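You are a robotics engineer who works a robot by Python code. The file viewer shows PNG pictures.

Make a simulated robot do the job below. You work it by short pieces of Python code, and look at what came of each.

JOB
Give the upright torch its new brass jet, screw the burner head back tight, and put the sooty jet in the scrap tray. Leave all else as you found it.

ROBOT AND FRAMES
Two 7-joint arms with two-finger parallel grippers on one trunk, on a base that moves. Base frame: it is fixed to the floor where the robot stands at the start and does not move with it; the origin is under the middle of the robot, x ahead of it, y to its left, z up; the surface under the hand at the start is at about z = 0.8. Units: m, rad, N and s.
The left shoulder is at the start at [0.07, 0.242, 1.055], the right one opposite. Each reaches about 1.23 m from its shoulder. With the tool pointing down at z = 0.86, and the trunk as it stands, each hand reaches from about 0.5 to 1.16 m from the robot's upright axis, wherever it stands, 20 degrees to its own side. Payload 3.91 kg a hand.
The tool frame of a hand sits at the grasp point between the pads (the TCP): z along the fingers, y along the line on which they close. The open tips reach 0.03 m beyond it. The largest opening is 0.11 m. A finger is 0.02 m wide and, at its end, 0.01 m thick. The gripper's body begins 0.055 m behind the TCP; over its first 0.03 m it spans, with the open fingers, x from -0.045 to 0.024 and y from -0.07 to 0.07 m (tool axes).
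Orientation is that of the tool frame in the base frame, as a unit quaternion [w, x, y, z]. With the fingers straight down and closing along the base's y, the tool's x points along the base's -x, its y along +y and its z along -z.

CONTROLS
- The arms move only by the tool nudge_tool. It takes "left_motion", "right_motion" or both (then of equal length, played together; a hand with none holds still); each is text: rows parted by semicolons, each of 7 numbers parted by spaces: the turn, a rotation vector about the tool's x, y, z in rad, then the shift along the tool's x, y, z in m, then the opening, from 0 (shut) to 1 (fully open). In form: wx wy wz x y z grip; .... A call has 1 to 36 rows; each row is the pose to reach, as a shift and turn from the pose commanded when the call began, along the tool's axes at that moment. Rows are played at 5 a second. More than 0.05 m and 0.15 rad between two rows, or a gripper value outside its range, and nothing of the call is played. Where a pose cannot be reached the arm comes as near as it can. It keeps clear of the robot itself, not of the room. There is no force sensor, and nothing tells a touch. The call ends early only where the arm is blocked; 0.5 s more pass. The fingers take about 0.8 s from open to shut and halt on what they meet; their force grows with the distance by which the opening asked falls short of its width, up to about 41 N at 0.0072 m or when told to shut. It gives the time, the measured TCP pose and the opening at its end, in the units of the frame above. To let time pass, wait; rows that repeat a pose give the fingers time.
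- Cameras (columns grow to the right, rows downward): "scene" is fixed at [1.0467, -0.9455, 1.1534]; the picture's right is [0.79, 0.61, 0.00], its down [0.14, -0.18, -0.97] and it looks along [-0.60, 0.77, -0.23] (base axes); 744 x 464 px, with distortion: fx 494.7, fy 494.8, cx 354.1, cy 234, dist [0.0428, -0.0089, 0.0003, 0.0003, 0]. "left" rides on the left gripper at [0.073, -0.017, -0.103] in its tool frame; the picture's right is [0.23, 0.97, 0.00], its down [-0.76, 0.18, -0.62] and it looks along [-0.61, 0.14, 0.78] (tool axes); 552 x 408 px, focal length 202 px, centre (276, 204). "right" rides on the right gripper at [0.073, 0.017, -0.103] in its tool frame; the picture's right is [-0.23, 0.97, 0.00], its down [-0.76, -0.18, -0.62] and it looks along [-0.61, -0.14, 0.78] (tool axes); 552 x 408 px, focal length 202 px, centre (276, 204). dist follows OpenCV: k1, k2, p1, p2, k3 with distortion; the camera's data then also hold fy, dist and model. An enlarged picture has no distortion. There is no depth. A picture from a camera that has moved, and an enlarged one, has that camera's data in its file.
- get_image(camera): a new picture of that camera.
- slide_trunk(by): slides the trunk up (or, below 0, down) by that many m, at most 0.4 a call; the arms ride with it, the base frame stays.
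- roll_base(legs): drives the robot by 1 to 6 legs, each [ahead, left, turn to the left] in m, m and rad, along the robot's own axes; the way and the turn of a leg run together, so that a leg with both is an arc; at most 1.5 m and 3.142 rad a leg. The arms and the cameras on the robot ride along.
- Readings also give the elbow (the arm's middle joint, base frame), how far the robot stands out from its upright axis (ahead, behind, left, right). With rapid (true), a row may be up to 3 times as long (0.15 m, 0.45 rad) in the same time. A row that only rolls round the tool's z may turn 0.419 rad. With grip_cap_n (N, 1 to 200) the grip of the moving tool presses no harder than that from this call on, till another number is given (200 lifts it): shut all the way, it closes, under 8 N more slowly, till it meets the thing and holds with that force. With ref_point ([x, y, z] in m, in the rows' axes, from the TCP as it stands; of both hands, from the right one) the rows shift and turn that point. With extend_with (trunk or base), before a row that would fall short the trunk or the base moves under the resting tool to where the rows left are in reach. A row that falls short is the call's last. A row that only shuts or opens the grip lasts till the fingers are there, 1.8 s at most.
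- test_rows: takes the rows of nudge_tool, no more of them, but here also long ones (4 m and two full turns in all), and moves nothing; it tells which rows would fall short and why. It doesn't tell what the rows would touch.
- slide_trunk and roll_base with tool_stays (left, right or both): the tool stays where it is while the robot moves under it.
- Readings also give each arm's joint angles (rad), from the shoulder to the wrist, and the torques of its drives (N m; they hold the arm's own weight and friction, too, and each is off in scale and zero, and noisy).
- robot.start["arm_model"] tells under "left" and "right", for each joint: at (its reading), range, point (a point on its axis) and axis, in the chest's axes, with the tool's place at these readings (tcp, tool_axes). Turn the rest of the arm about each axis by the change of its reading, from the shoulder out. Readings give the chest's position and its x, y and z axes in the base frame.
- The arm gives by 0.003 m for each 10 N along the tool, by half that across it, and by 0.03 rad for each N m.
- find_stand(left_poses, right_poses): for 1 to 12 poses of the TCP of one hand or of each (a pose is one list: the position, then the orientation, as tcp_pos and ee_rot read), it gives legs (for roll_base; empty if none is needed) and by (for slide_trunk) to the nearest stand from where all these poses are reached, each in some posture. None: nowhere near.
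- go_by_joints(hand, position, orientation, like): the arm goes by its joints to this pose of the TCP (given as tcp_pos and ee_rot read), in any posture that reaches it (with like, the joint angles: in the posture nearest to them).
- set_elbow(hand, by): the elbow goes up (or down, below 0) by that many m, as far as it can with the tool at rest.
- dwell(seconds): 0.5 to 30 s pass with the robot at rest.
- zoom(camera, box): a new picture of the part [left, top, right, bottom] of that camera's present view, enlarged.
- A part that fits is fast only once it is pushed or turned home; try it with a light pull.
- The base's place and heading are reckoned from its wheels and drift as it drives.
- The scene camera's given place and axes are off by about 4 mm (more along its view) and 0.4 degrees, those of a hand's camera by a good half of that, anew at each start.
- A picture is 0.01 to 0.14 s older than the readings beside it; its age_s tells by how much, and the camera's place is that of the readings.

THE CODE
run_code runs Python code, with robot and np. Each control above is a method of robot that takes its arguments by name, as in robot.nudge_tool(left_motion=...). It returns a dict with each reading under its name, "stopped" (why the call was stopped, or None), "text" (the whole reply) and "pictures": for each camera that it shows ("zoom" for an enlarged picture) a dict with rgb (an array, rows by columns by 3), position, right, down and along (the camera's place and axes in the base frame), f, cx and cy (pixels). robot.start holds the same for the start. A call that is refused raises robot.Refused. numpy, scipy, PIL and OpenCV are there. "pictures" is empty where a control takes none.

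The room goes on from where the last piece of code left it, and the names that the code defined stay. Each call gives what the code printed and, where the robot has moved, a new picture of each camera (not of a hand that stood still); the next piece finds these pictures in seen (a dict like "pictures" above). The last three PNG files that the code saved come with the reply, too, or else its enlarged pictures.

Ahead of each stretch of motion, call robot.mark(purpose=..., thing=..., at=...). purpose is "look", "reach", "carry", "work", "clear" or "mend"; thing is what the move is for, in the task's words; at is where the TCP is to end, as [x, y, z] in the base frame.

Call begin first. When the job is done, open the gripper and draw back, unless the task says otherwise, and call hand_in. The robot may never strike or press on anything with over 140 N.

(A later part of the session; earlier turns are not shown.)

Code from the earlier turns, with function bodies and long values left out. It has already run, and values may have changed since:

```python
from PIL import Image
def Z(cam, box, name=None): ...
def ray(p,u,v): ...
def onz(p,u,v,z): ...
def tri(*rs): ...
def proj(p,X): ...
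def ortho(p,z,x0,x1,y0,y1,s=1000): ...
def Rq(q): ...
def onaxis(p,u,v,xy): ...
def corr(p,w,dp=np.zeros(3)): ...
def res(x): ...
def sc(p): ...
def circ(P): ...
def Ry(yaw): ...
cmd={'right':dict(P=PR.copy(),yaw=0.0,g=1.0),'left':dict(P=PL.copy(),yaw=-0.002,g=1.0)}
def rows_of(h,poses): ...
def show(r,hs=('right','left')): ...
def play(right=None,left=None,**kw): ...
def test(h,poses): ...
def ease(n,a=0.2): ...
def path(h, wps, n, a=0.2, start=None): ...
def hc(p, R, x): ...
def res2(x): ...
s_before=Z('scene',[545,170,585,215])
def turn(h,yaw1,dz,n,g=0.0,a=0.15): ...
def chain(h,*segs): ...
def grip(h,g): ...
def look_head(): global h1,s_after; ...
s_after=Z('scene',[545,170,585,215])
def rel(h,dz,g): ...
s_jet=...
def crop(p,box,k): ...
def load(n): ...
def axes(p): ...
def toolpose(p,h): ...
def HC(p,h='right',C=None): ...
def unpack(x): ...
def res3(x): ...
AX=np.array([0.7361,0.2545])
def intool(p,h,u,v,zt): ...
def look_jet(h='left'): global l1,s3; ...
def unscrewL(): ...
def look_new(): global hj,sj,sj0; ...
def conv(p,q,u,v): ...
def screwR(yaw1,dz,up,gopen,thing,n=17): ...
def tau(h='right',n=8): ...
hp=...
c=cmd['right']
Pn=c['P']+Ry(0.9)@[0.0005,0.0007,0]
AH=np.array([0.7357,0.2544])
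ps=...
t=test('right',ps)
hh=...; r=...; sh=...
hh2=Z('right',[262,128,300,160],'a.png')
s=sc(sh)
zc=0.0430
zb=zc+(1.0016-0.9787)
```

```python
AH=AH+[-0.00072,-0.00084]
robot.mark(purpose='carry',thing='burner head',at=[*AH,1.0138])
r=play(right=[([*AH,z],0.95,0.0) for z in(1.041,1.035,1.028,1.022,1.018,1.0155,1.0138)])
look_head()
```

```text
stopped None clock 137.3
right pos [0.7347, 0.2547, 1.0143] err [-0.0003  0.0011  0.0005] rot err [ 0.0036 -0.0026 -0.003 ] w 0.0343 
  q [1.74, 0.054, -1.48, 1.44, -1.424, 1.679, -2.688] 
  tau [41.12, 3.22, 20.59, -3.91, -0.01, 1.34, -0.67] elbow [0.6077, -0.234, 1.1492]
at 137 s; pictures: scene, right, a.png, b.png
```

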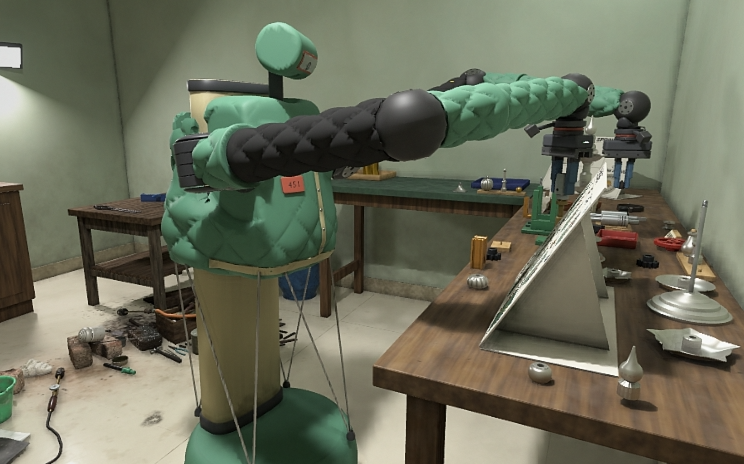

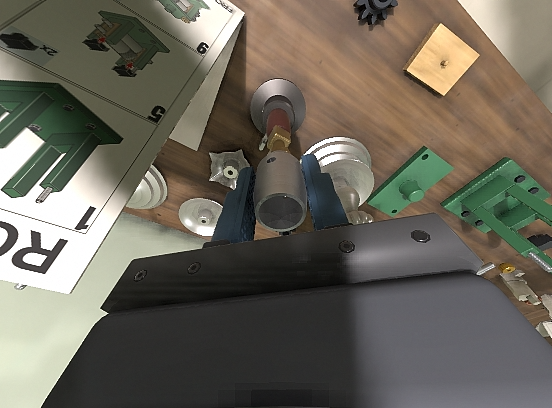

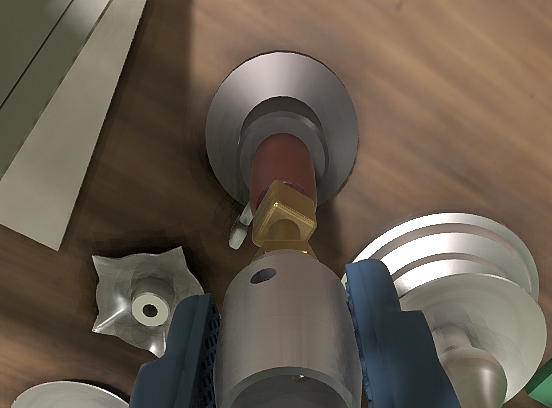

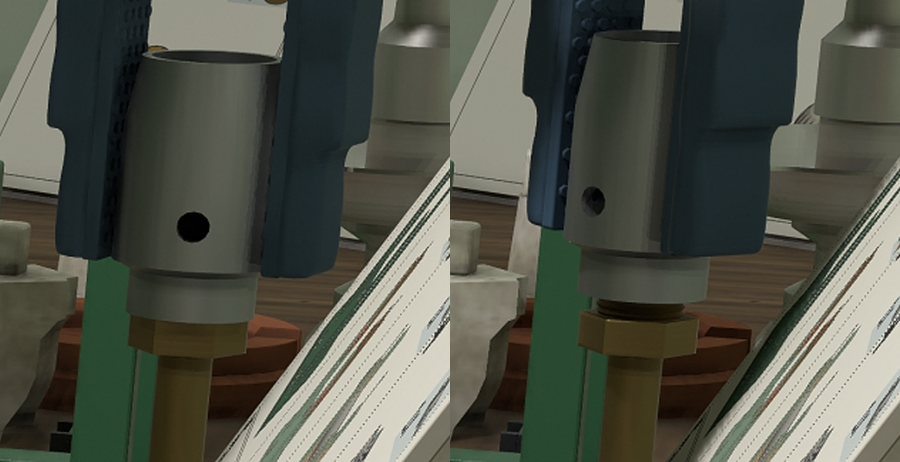

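```python
robot.mark(purpose='work',thing='burner head',at=[*AH,1.012])
cmd_h0=dict(cmd['right'])
ps=turn('right',-4.75,-0.0018,17)
ps=[(p_[0]+np.array([0.0005,0.0005,0])*(i+1)/17,p_[1],p_[2]) for i,p_ in enumerate(ps)]
r=play(right=ps); look_head()
```

```text
max roll 0.37604835849943563
stopped None clock 141.1
right pos [0.7371, 0.2544, 1.0142] err [0.0016 0.0003 0.0022] rot err [ 0.     0.    -0.002] w 0.0342 
  q [2.073, 0.007, -1.916, 1.435, -1.019, 1.335, 2.883] 
  tau [37.8, 6.09, 19.55, -9.3, 0.47, 0.04, -0.74] elbow [0.5518, -0.2107, 1.3074]
at 141 s; pictures: scene, right, a.png, b.png
```

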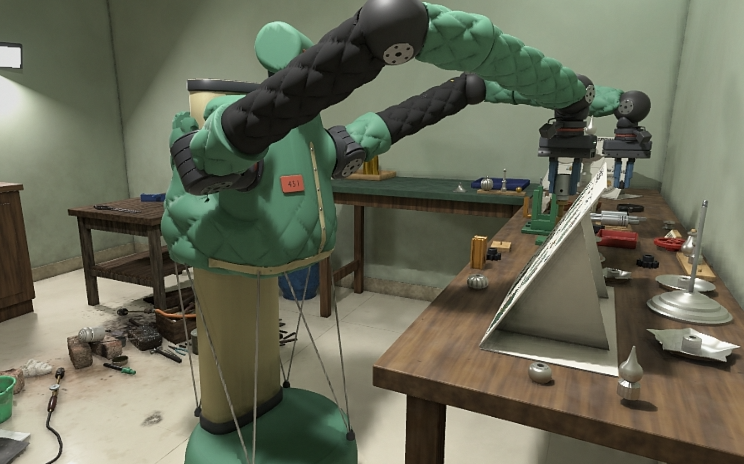

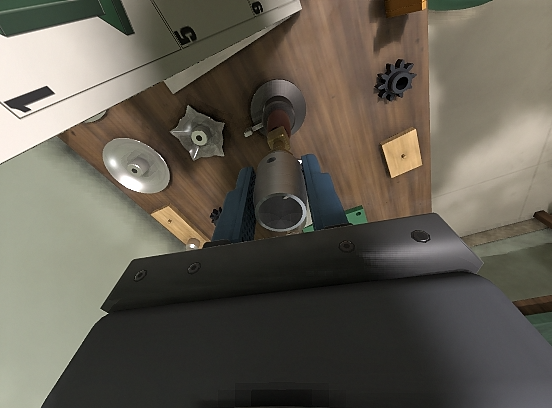

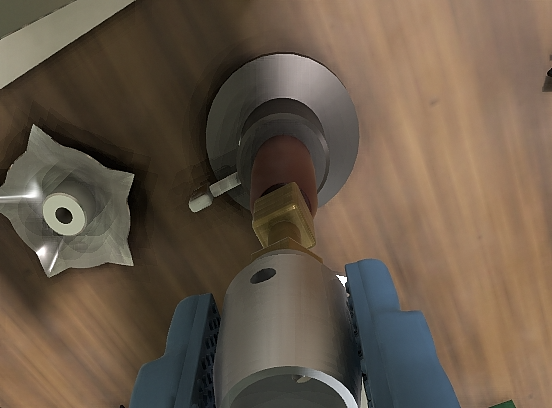

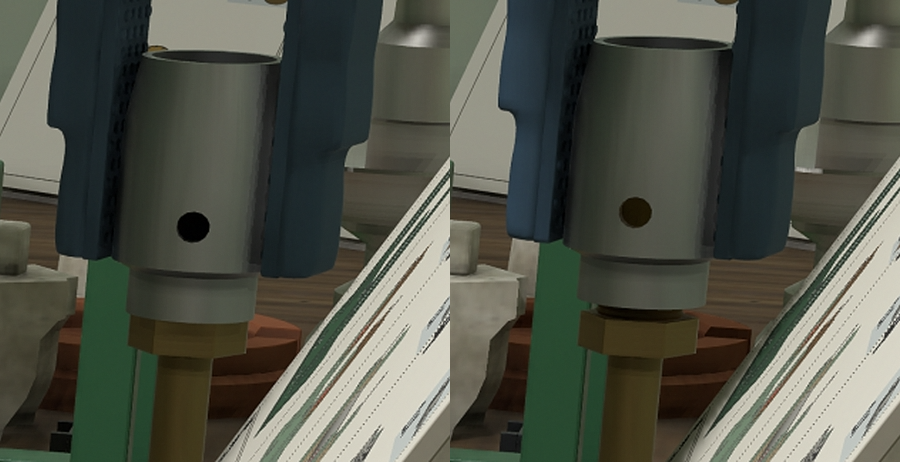

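```python
r=screwR(-4.75,-0.0016,0.0005,0.43,'burner head'); look_head()
```

```text
max roll 0.3995513809056496
max roll 0.37604835849943563
stopped None clock 149.3
right pos [0.7367, 0.2555, 1.0097] err [ 0.0012  0.0014 -0.0012] rot err [-0.0014 -0.0014 -0.0048] w 0.0343 
  q [2.061, 0.01, -1.908, 1.436, -1.035, 1.342, 2.892] 
  tau [39.14, 6.21, 19.28, -9.18, 0.55, -0.05, -0.67] elbow [0.5523, -0.2151, 1.2989]
at 149 s; pictures: scene, right, a.png, b.png
```

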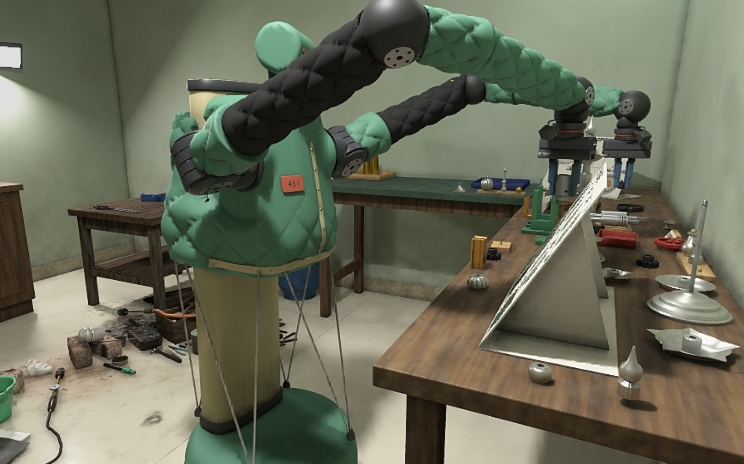

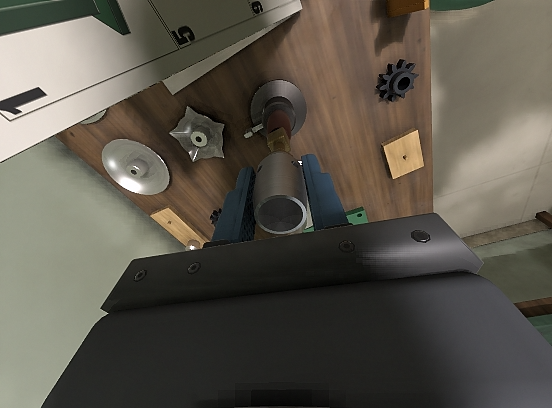

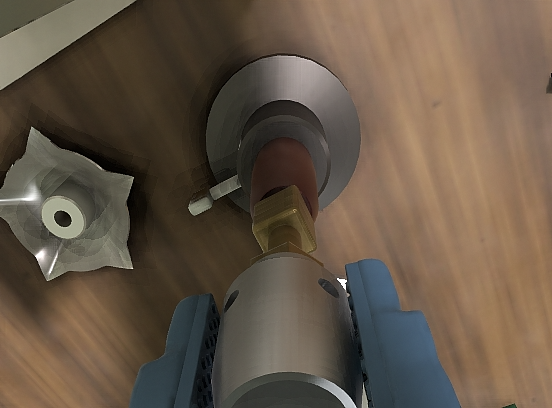

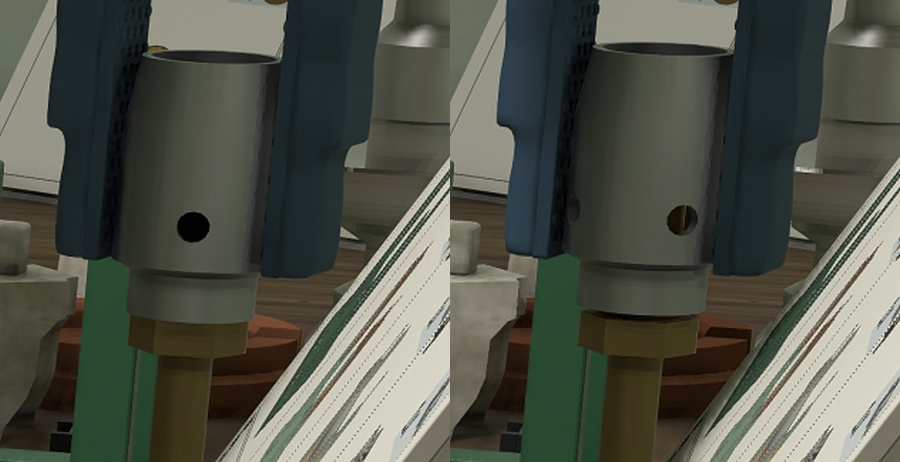

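```python
r=screwR(-4.75,-0.0016,0.0010,0.43,'burner head'); look_head()
```

```text
max roll 0.3995513809056496
max roll 0.37604835849943563
stopped None clock 157.5
right pos [0.7365, 0.2552, 1.0088] err [ 0.001   0.0011 -0.0015] rot err [-0.0043 -0.0013 -0.0006] w 0.0344 
  q [2.056, 0.012, -1.897, 1.438, -1.045, 1.351, 2.896] 
  tau [41.24, 4.55, 23.88, -8.49, 1.03, -0.61, -0.6] elbow [0.5556, -0.2148, 1.2964]
at 157 s; pictures: scene, a.png, b.png
```

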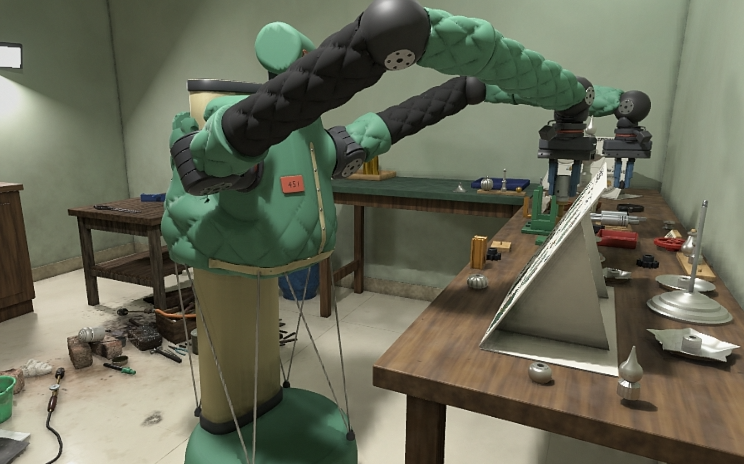

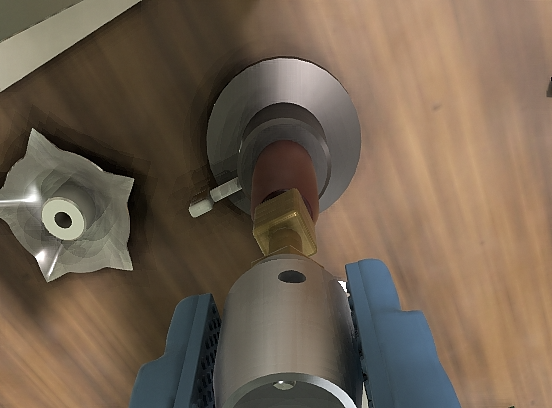

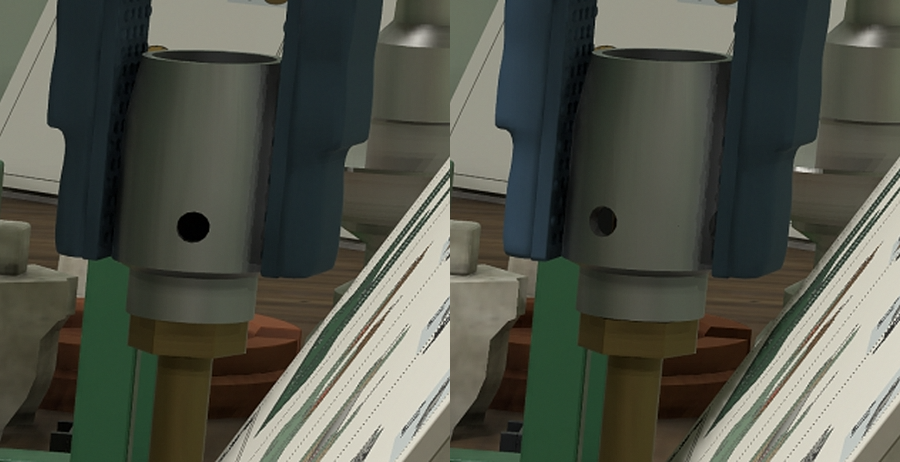

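```python
robot.mark(purpose='work',thing='burner head',at=[*cmd['right']['P'][:2],1.010])
ps=chain('right',lambda:rel('right',0.0005,0.43),lambda:turn('right',-2.3,0.0,8,g=0.43),lambda:grip('right',0.0))
r=play(right=ps)
ha=Z('right',[236,130,326,200])
r=play(right=turn('right',-4.32,-0.0005,9,a=0.3)); look_head()
hb2=Z('right',[236,130,326,200])
Image.fromarray(np.hstack([ha['rgb'],hb2['rgb']])).save('c.png')
```

```text
max roll 0.34347399411187424
stopped None clock 161.0
right pos [0.7356, 0.2557, 1.0115] err [0.0001 0.0016 0.0007] rot err [-0.0045  0.0002  0.0052] w 0.0344 
  q [1.862, 0.051, -1.642, 1.435, -1.283, 1.552, 0.524] 
  tau [40.58, 5.05, 21.06, -8.48, -0.65, 0.08, -0.48] elbow [0.591, -0.2334, 1.2055]
max roll 0.2865553073021955
stopped None clock 163.3
right pos [0.7368, 0.2556, 1.0099] err [ 0.0013  0.0015 -0.0004] rot err [0.0028 0.0006 0.0135] w 0.0343 
  q [2.016, 0.026, -1.843, 1.436, -1.094, 1.388, 2.471] 
  tau [40.39, 6.86, 20.35, -6.66, 0.72, 0.97, -0.17] elbow [0.5632, -0.2221, 1.2783]
at 163 s; pictures: scene, right, a.png, b.png, c.png
```

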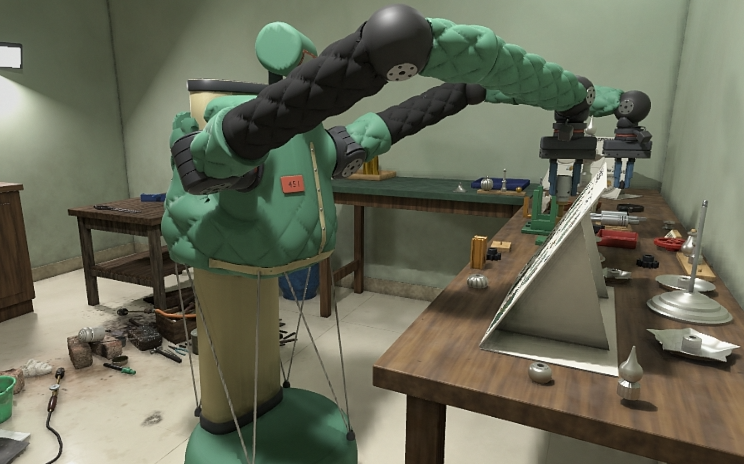

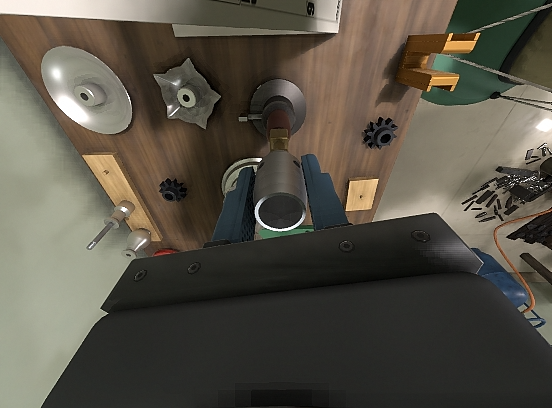

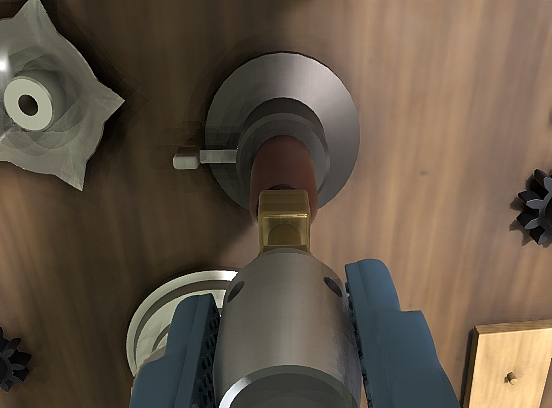

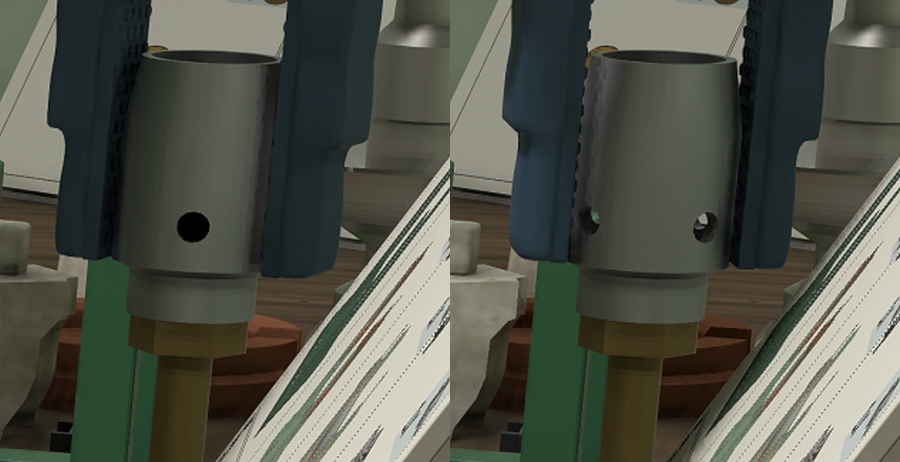

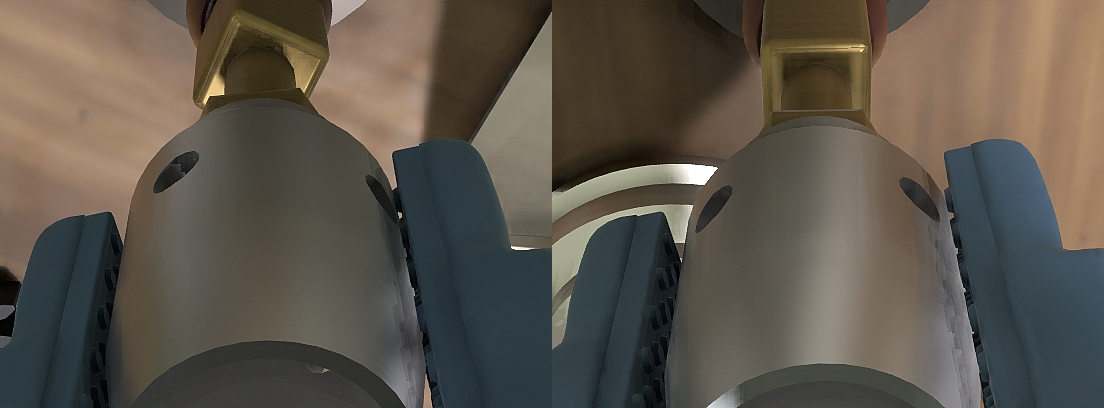

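```python
s_prev=s_after
r=play(right=turn('right',-4.45,0,2))
s_after=Z('scene',[545,170,585,215])
Image.fromarray(np.vstack([s_prev['rgb'][150:370,150:600],s_after['rgb'][150:370,150:600]])).save('b.png')
ltray=Z('left',[200,25,360,175],'a.png')
st=Z('scene',[590,215,650,260],'c.png')
```

```text
max roll 0.06503098275620346
stopped None clock 164.1
right pos [0.7378, 0.2545, 1.0107] err [0.0023 0.0004 0.0004] rot err [-0.0024 -0.0032  0.0086] w 0.0342 
  q [2.028, 0.023, -1.861, 1.436, -1.08, 1.377, 2.601] 
  tau [39.42, 5.78, 20.53, -8.3, 0.61, -0.14, 0.31] elbow [0.5594, -0.2185, 1.2833]
at 164 s; pictures: scene, right, b.png, a.png, c.png
```

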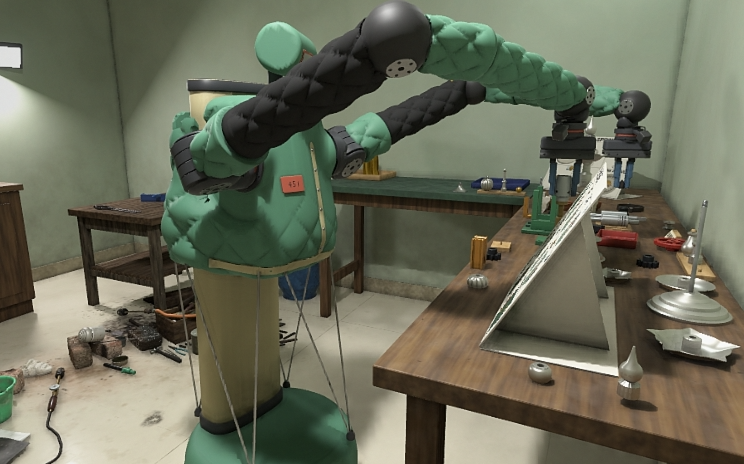

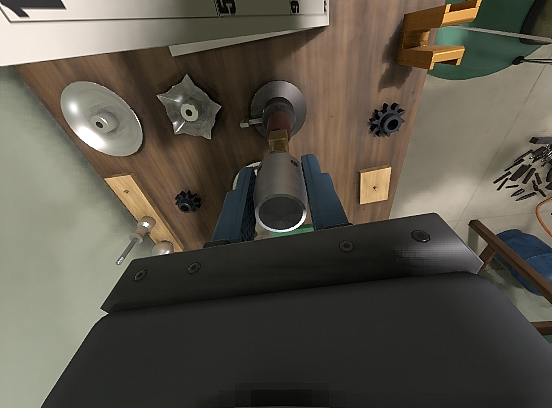

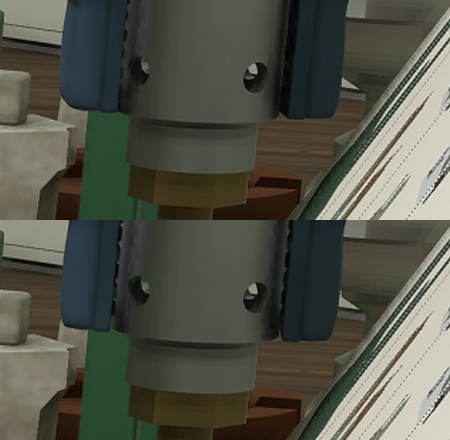

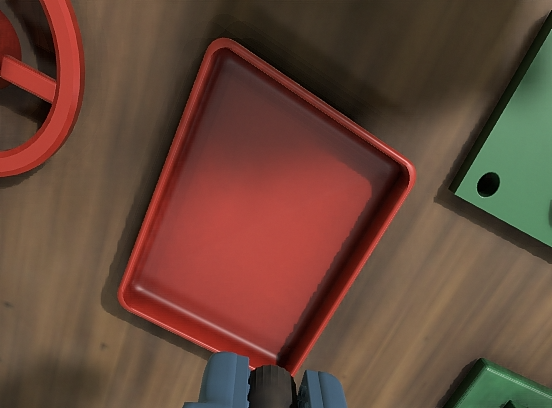

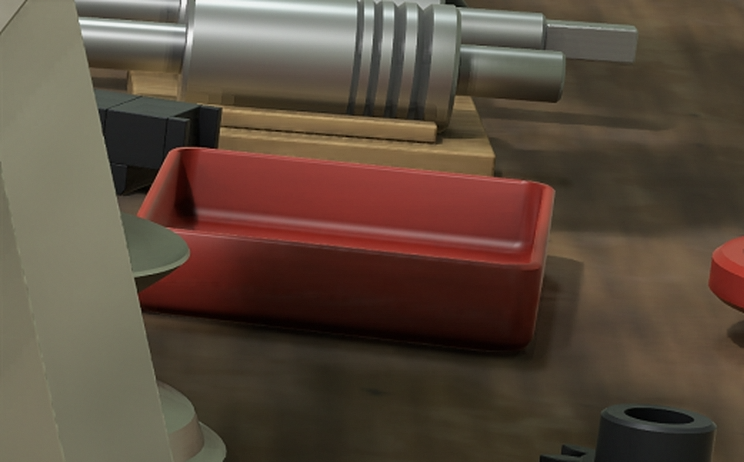

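```python
q=HC(ltray,'left');s=sc(st)
c1_=tri(ray(q,222,40),ray(s,540,268));c2_=tri(ray(q,119,302),ray(s,555,186));c3_=tri(ray(q,290,376),ray(s,174,148))
print(c1_,c2_,c3_)
zr=np.mean([c1_[0][2],c2_[0][2]])
C4=np.array([onz(q,u,v,zr) for u,v in((220,38),(416,172),(290,378),(117,303))]);print(C4,C4.mean(0))
print('floor corner',tri(ray(q,141,287),ray(s,520,250)))
robot.mark(purpose='clear',thing='burner head',at=[0.62,0.10,1.15])
r=play(right=grip('right',0.55))
c=cmd['right'];A=c['P'][:2]
psR=path('right',[(0.32,[*A,1.075],-4.45,0.6),(0.55,[0.712,0.222,1.12],-4.45,0.8),(1,[0.62,0.10,1.15],-4.45,1.0)],13,a=0.25)
t=test('right',psR)
if 'every row' in t['text']: r=play(right=psR)
```

```text
(array([0.8516, 0.5827, 0.8241]), [0.0011, 0.0011]) (array([0.8386, 0.6987, 0.8235]), [0.0005, 0.0005]) (array([0.7428, 0.6817, 0.8246]), [0.0009, 0.0009])
[[0.8514 0.5824 0.8238]
 [0.7573 0.5716 0.8238]
 [0.7428 0.683  0.8238]
 [0.8388 0.6995 0.8238]] [0.7976 0.6341 0.8238]
floor corner (array([0.8327, 0.6932, 0.8049]), [0.0004, 0.0004])
stopped None clock 164.7
right pos [0.7346, 0.2545, 1.0096] err [-0.0009  0.0004 -0.0007] rot err [-0.0028 -0.0004  0.003 ] w 0.0602 
  q [2.028, 0.021, -1.862, 1.436, -1.079, 1.377, 2.609] 
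  tau [39.54, 8.38, 20.91, -10.33, -0.01, -0.17, -0.67] elbow [0.5623, -0.2181, 1.285]
right max step 0.0335 0.0
every row is in reach
stopped None clock 167.7
right pos [0.6213, 0.0983, 1.1512] err [ 0.0013 -0.0017  0.0012] rot err [ 0.0012  0.0016 -0.0014] w 0.1081 
  q [2.229, 0.346, -1.756, 1.815, -0.965, 1.482, 2.693] 
  tau [34.47, 1.47, 20.66, -10.83, 0.28, -0.22, -0.73] elbow [0.4872, -0.3927, 1.367]
at 168 s; pictures: scene, right
```

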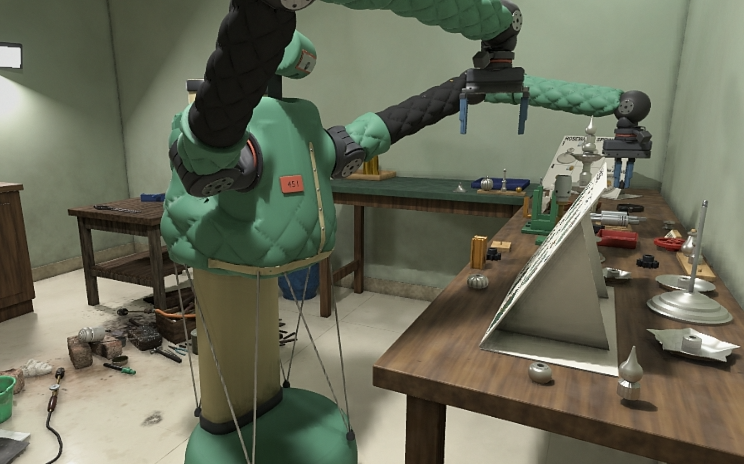

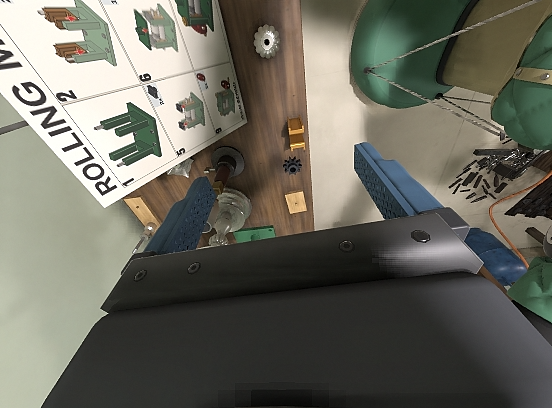

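```python
lb=load('006_zoom');print({k:v for k,v in lb.items() if k!='rgb'})
q=HC(lb,'left');s=sc(s_jet)
print(tri(ray(q,212,249),ray(s,282,123)),tri(ray(q,383,190),ray(s,132,77)))
print(r['left_elbow'],r['left_tcp_pos'])
sl=Z('scene',[440,60,680,260],'a.png')
```

```text
{'position': array([0.3979, 0.5   , 1.2766]), 'right': array([-0.2262,  0.9741,  0.0001]), 'down': array([0.7633, 0.1772, 0.6213]), 'along': array([ 0.6051,  0.1406, -0.7836]), 'f': 549.8, 'cx': 101.9, 'cy': 255.7, 'age_s': 0.015}
(array([0.6164, 0.631 , 0.9645]), [0.0005, 0.0005]) (array([0.5437, 0.7244, 0.9647]), [0.0006, 0.0006])
[0.29, 0.6905, 1.264] [0.7919, 0.6368, 0.9903]
at 168 s; pictures: a.png
```

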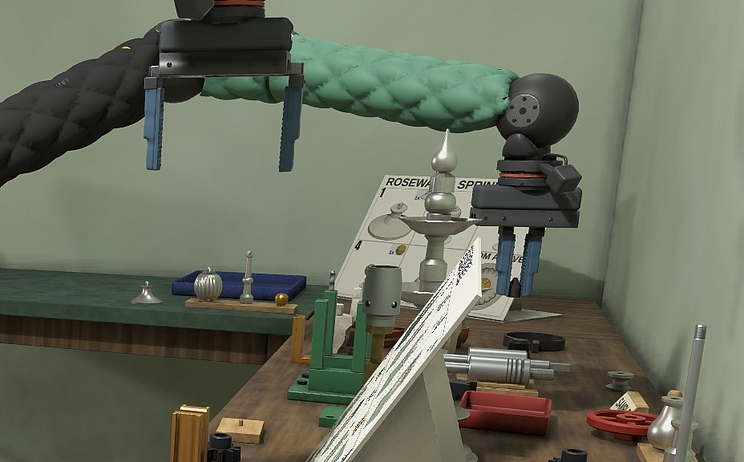

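```python
TC=np.array([0.798,0.634])
ps=path('left',[(0.75,[*TC,0.862],1.95,0),(1,[*TC,0.8352],1.95,0)],9,a=0.3)
t=test('left',ps)
robot.mark(purpose='carry',thing='sooty jet',at=[*TC,0.8352])
if 'every row' in t['text']:
    r=play(left=ps)
    a_=Z('left',[206,110,356,220],'a.png')
    st=Z('scene',[590,210,650,255],'b.png')
```

```text
left max step 0.0265 0.0
every row is in reach
stopped None clock 169.8
left pos [0.7959, 0.6349, 0.8356] err [-0.0021  0.0009  0.0004] rot err [-0.0017  0.0011  0.0078] w 0.0138 
  q [-0.899, 2.121, 0.524, 1.492, 1.963, -1.169, 2.168] 
  tau [43.82, 25.54, 15.89, -9.37, -0.52, -0.38, 0.15] elbow [0.324, 0.6928, 1.2165]
at 170 s; pictures: scene, left, a.png, b.png
```

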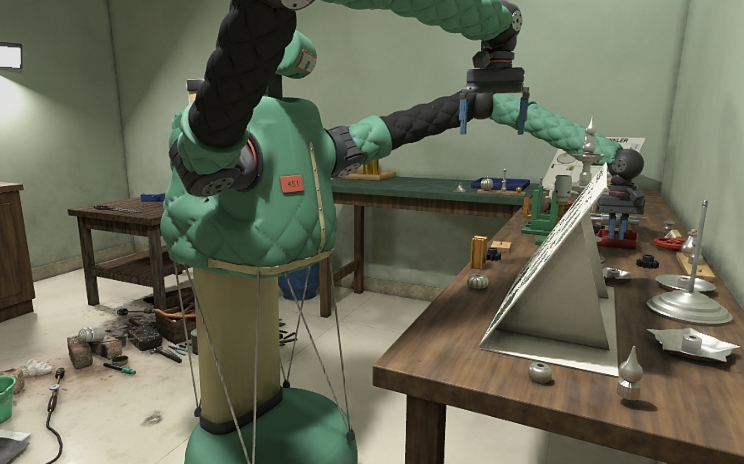

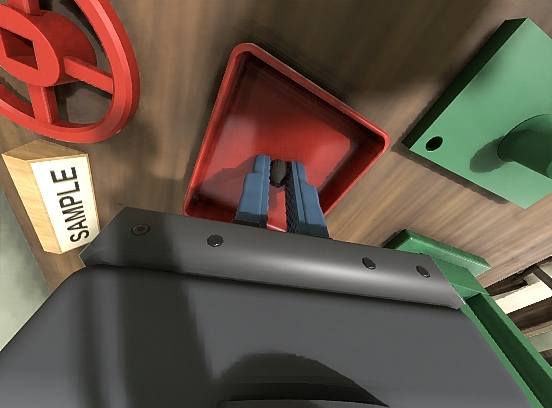

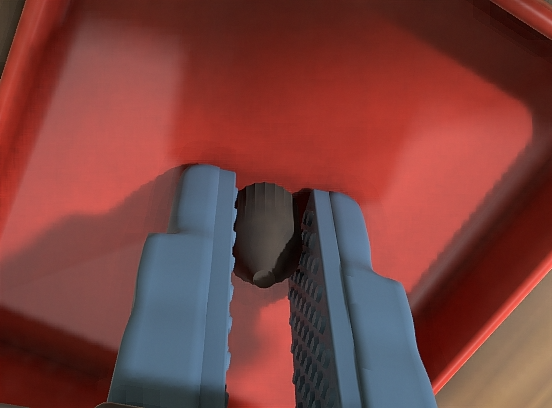

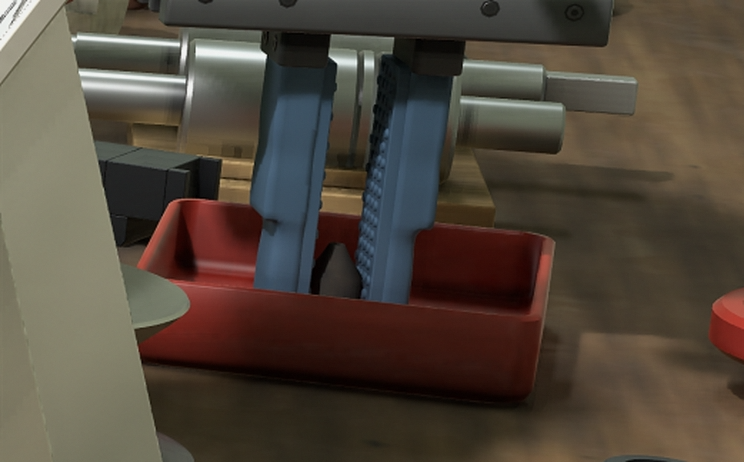

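```python
robot.mark(purpose='clear',thing='sooty jet',at=[0.72,0.63,1.12])
r=play(left=grip('left',0.28))
ps=path('left',[(0.22,[*TC,0.89],1.95,0.28),(0.62,[0.79,0.634,1.02],1.95,0.7),(1,[0.72,0.63,1.12],1.95,1.0)],12,a=0.25)
t=test('left',ps)
if 'every row' in t['text']:
    r=play(left=ps)
    a_=Z('left',[176,70,336,190],'a.png')
    b_=Z('scene',[450,110,744,300],'b.png')
    s_end=Z('scene',[545,170,585,215])
    Image.fromarray(np.hstack([s_before['rgb'][:,150:600],s_end['rgb'][:,150:600]])).save('c.png')
```

```text
stopped None clock 170.3
left pos [0.7964, 0.6352, 0.8351] err [-0.0016  0.0012 -0.0001] rot err [-0.0033  0.0022  0.0078] w 0.0309 
  q [-0.901, 2.121, 0.525, 1.489, 1.965, -1.169, 2.164] 
  tau [44.1, 25.91, 16.27, -9.35, -0.54, -0.32, 0.14] elbow [0.324, 0.6928, 1.2165]
left max step 0.035 0.0
every row is in reach
stopped None clock 173.2
left pos [0.717, 0.6303, 1.1173] err [-0.003   0.0003 -0.0027] rot err [-0.0028 -0.0005  0.0034] w 0.1076 
  q [-0.442, 2.058, 0.531, 1.573, 2.005, -1.595, 2.194] 
  tau [33.97, 39.26, 17.54, -10.2, -0.39, -0.34, 0.08] elbow [0.2137, 0.7104, 1.285]
at 173 s; pictures: scene, left, a.png, b.png, c.png
```

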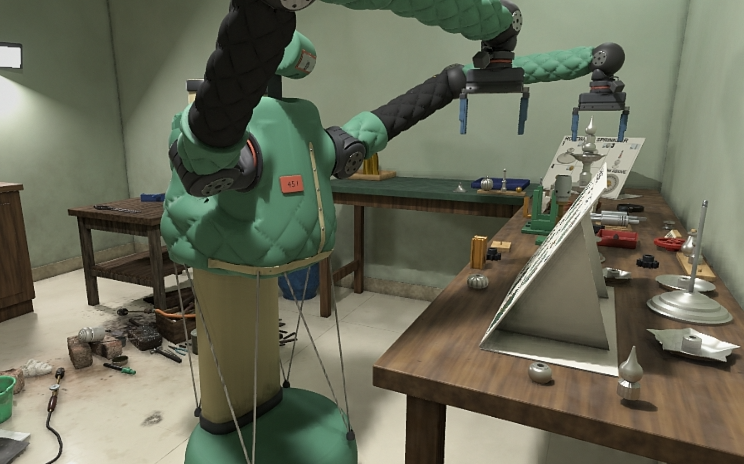

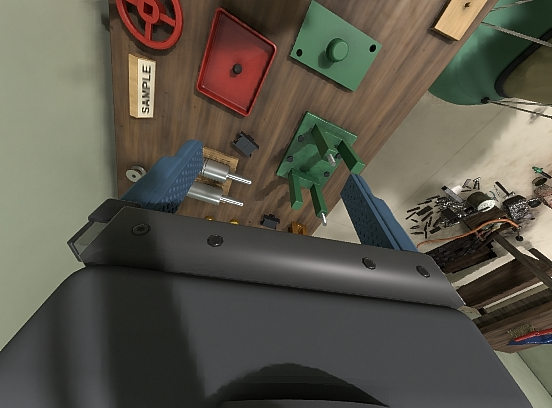

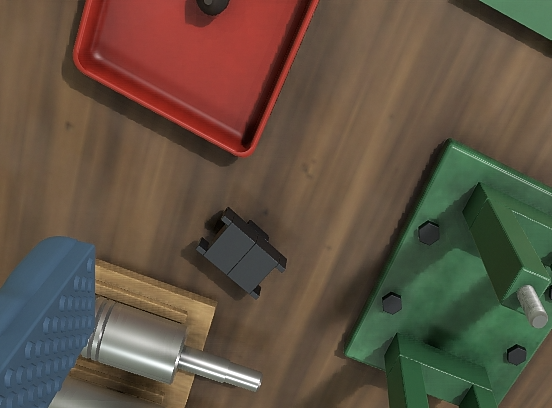

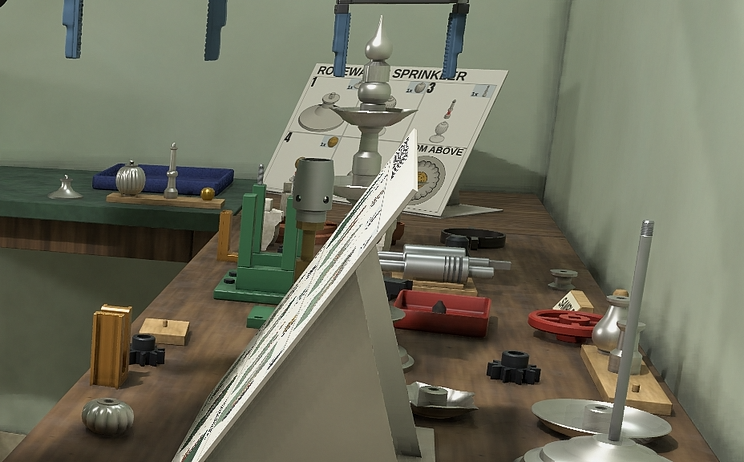

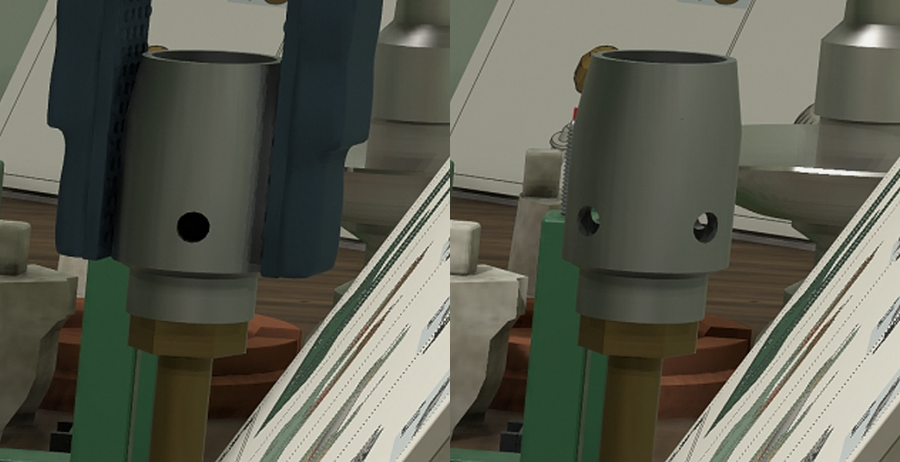

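Request:
hand_in()

```text
Handed in.
```

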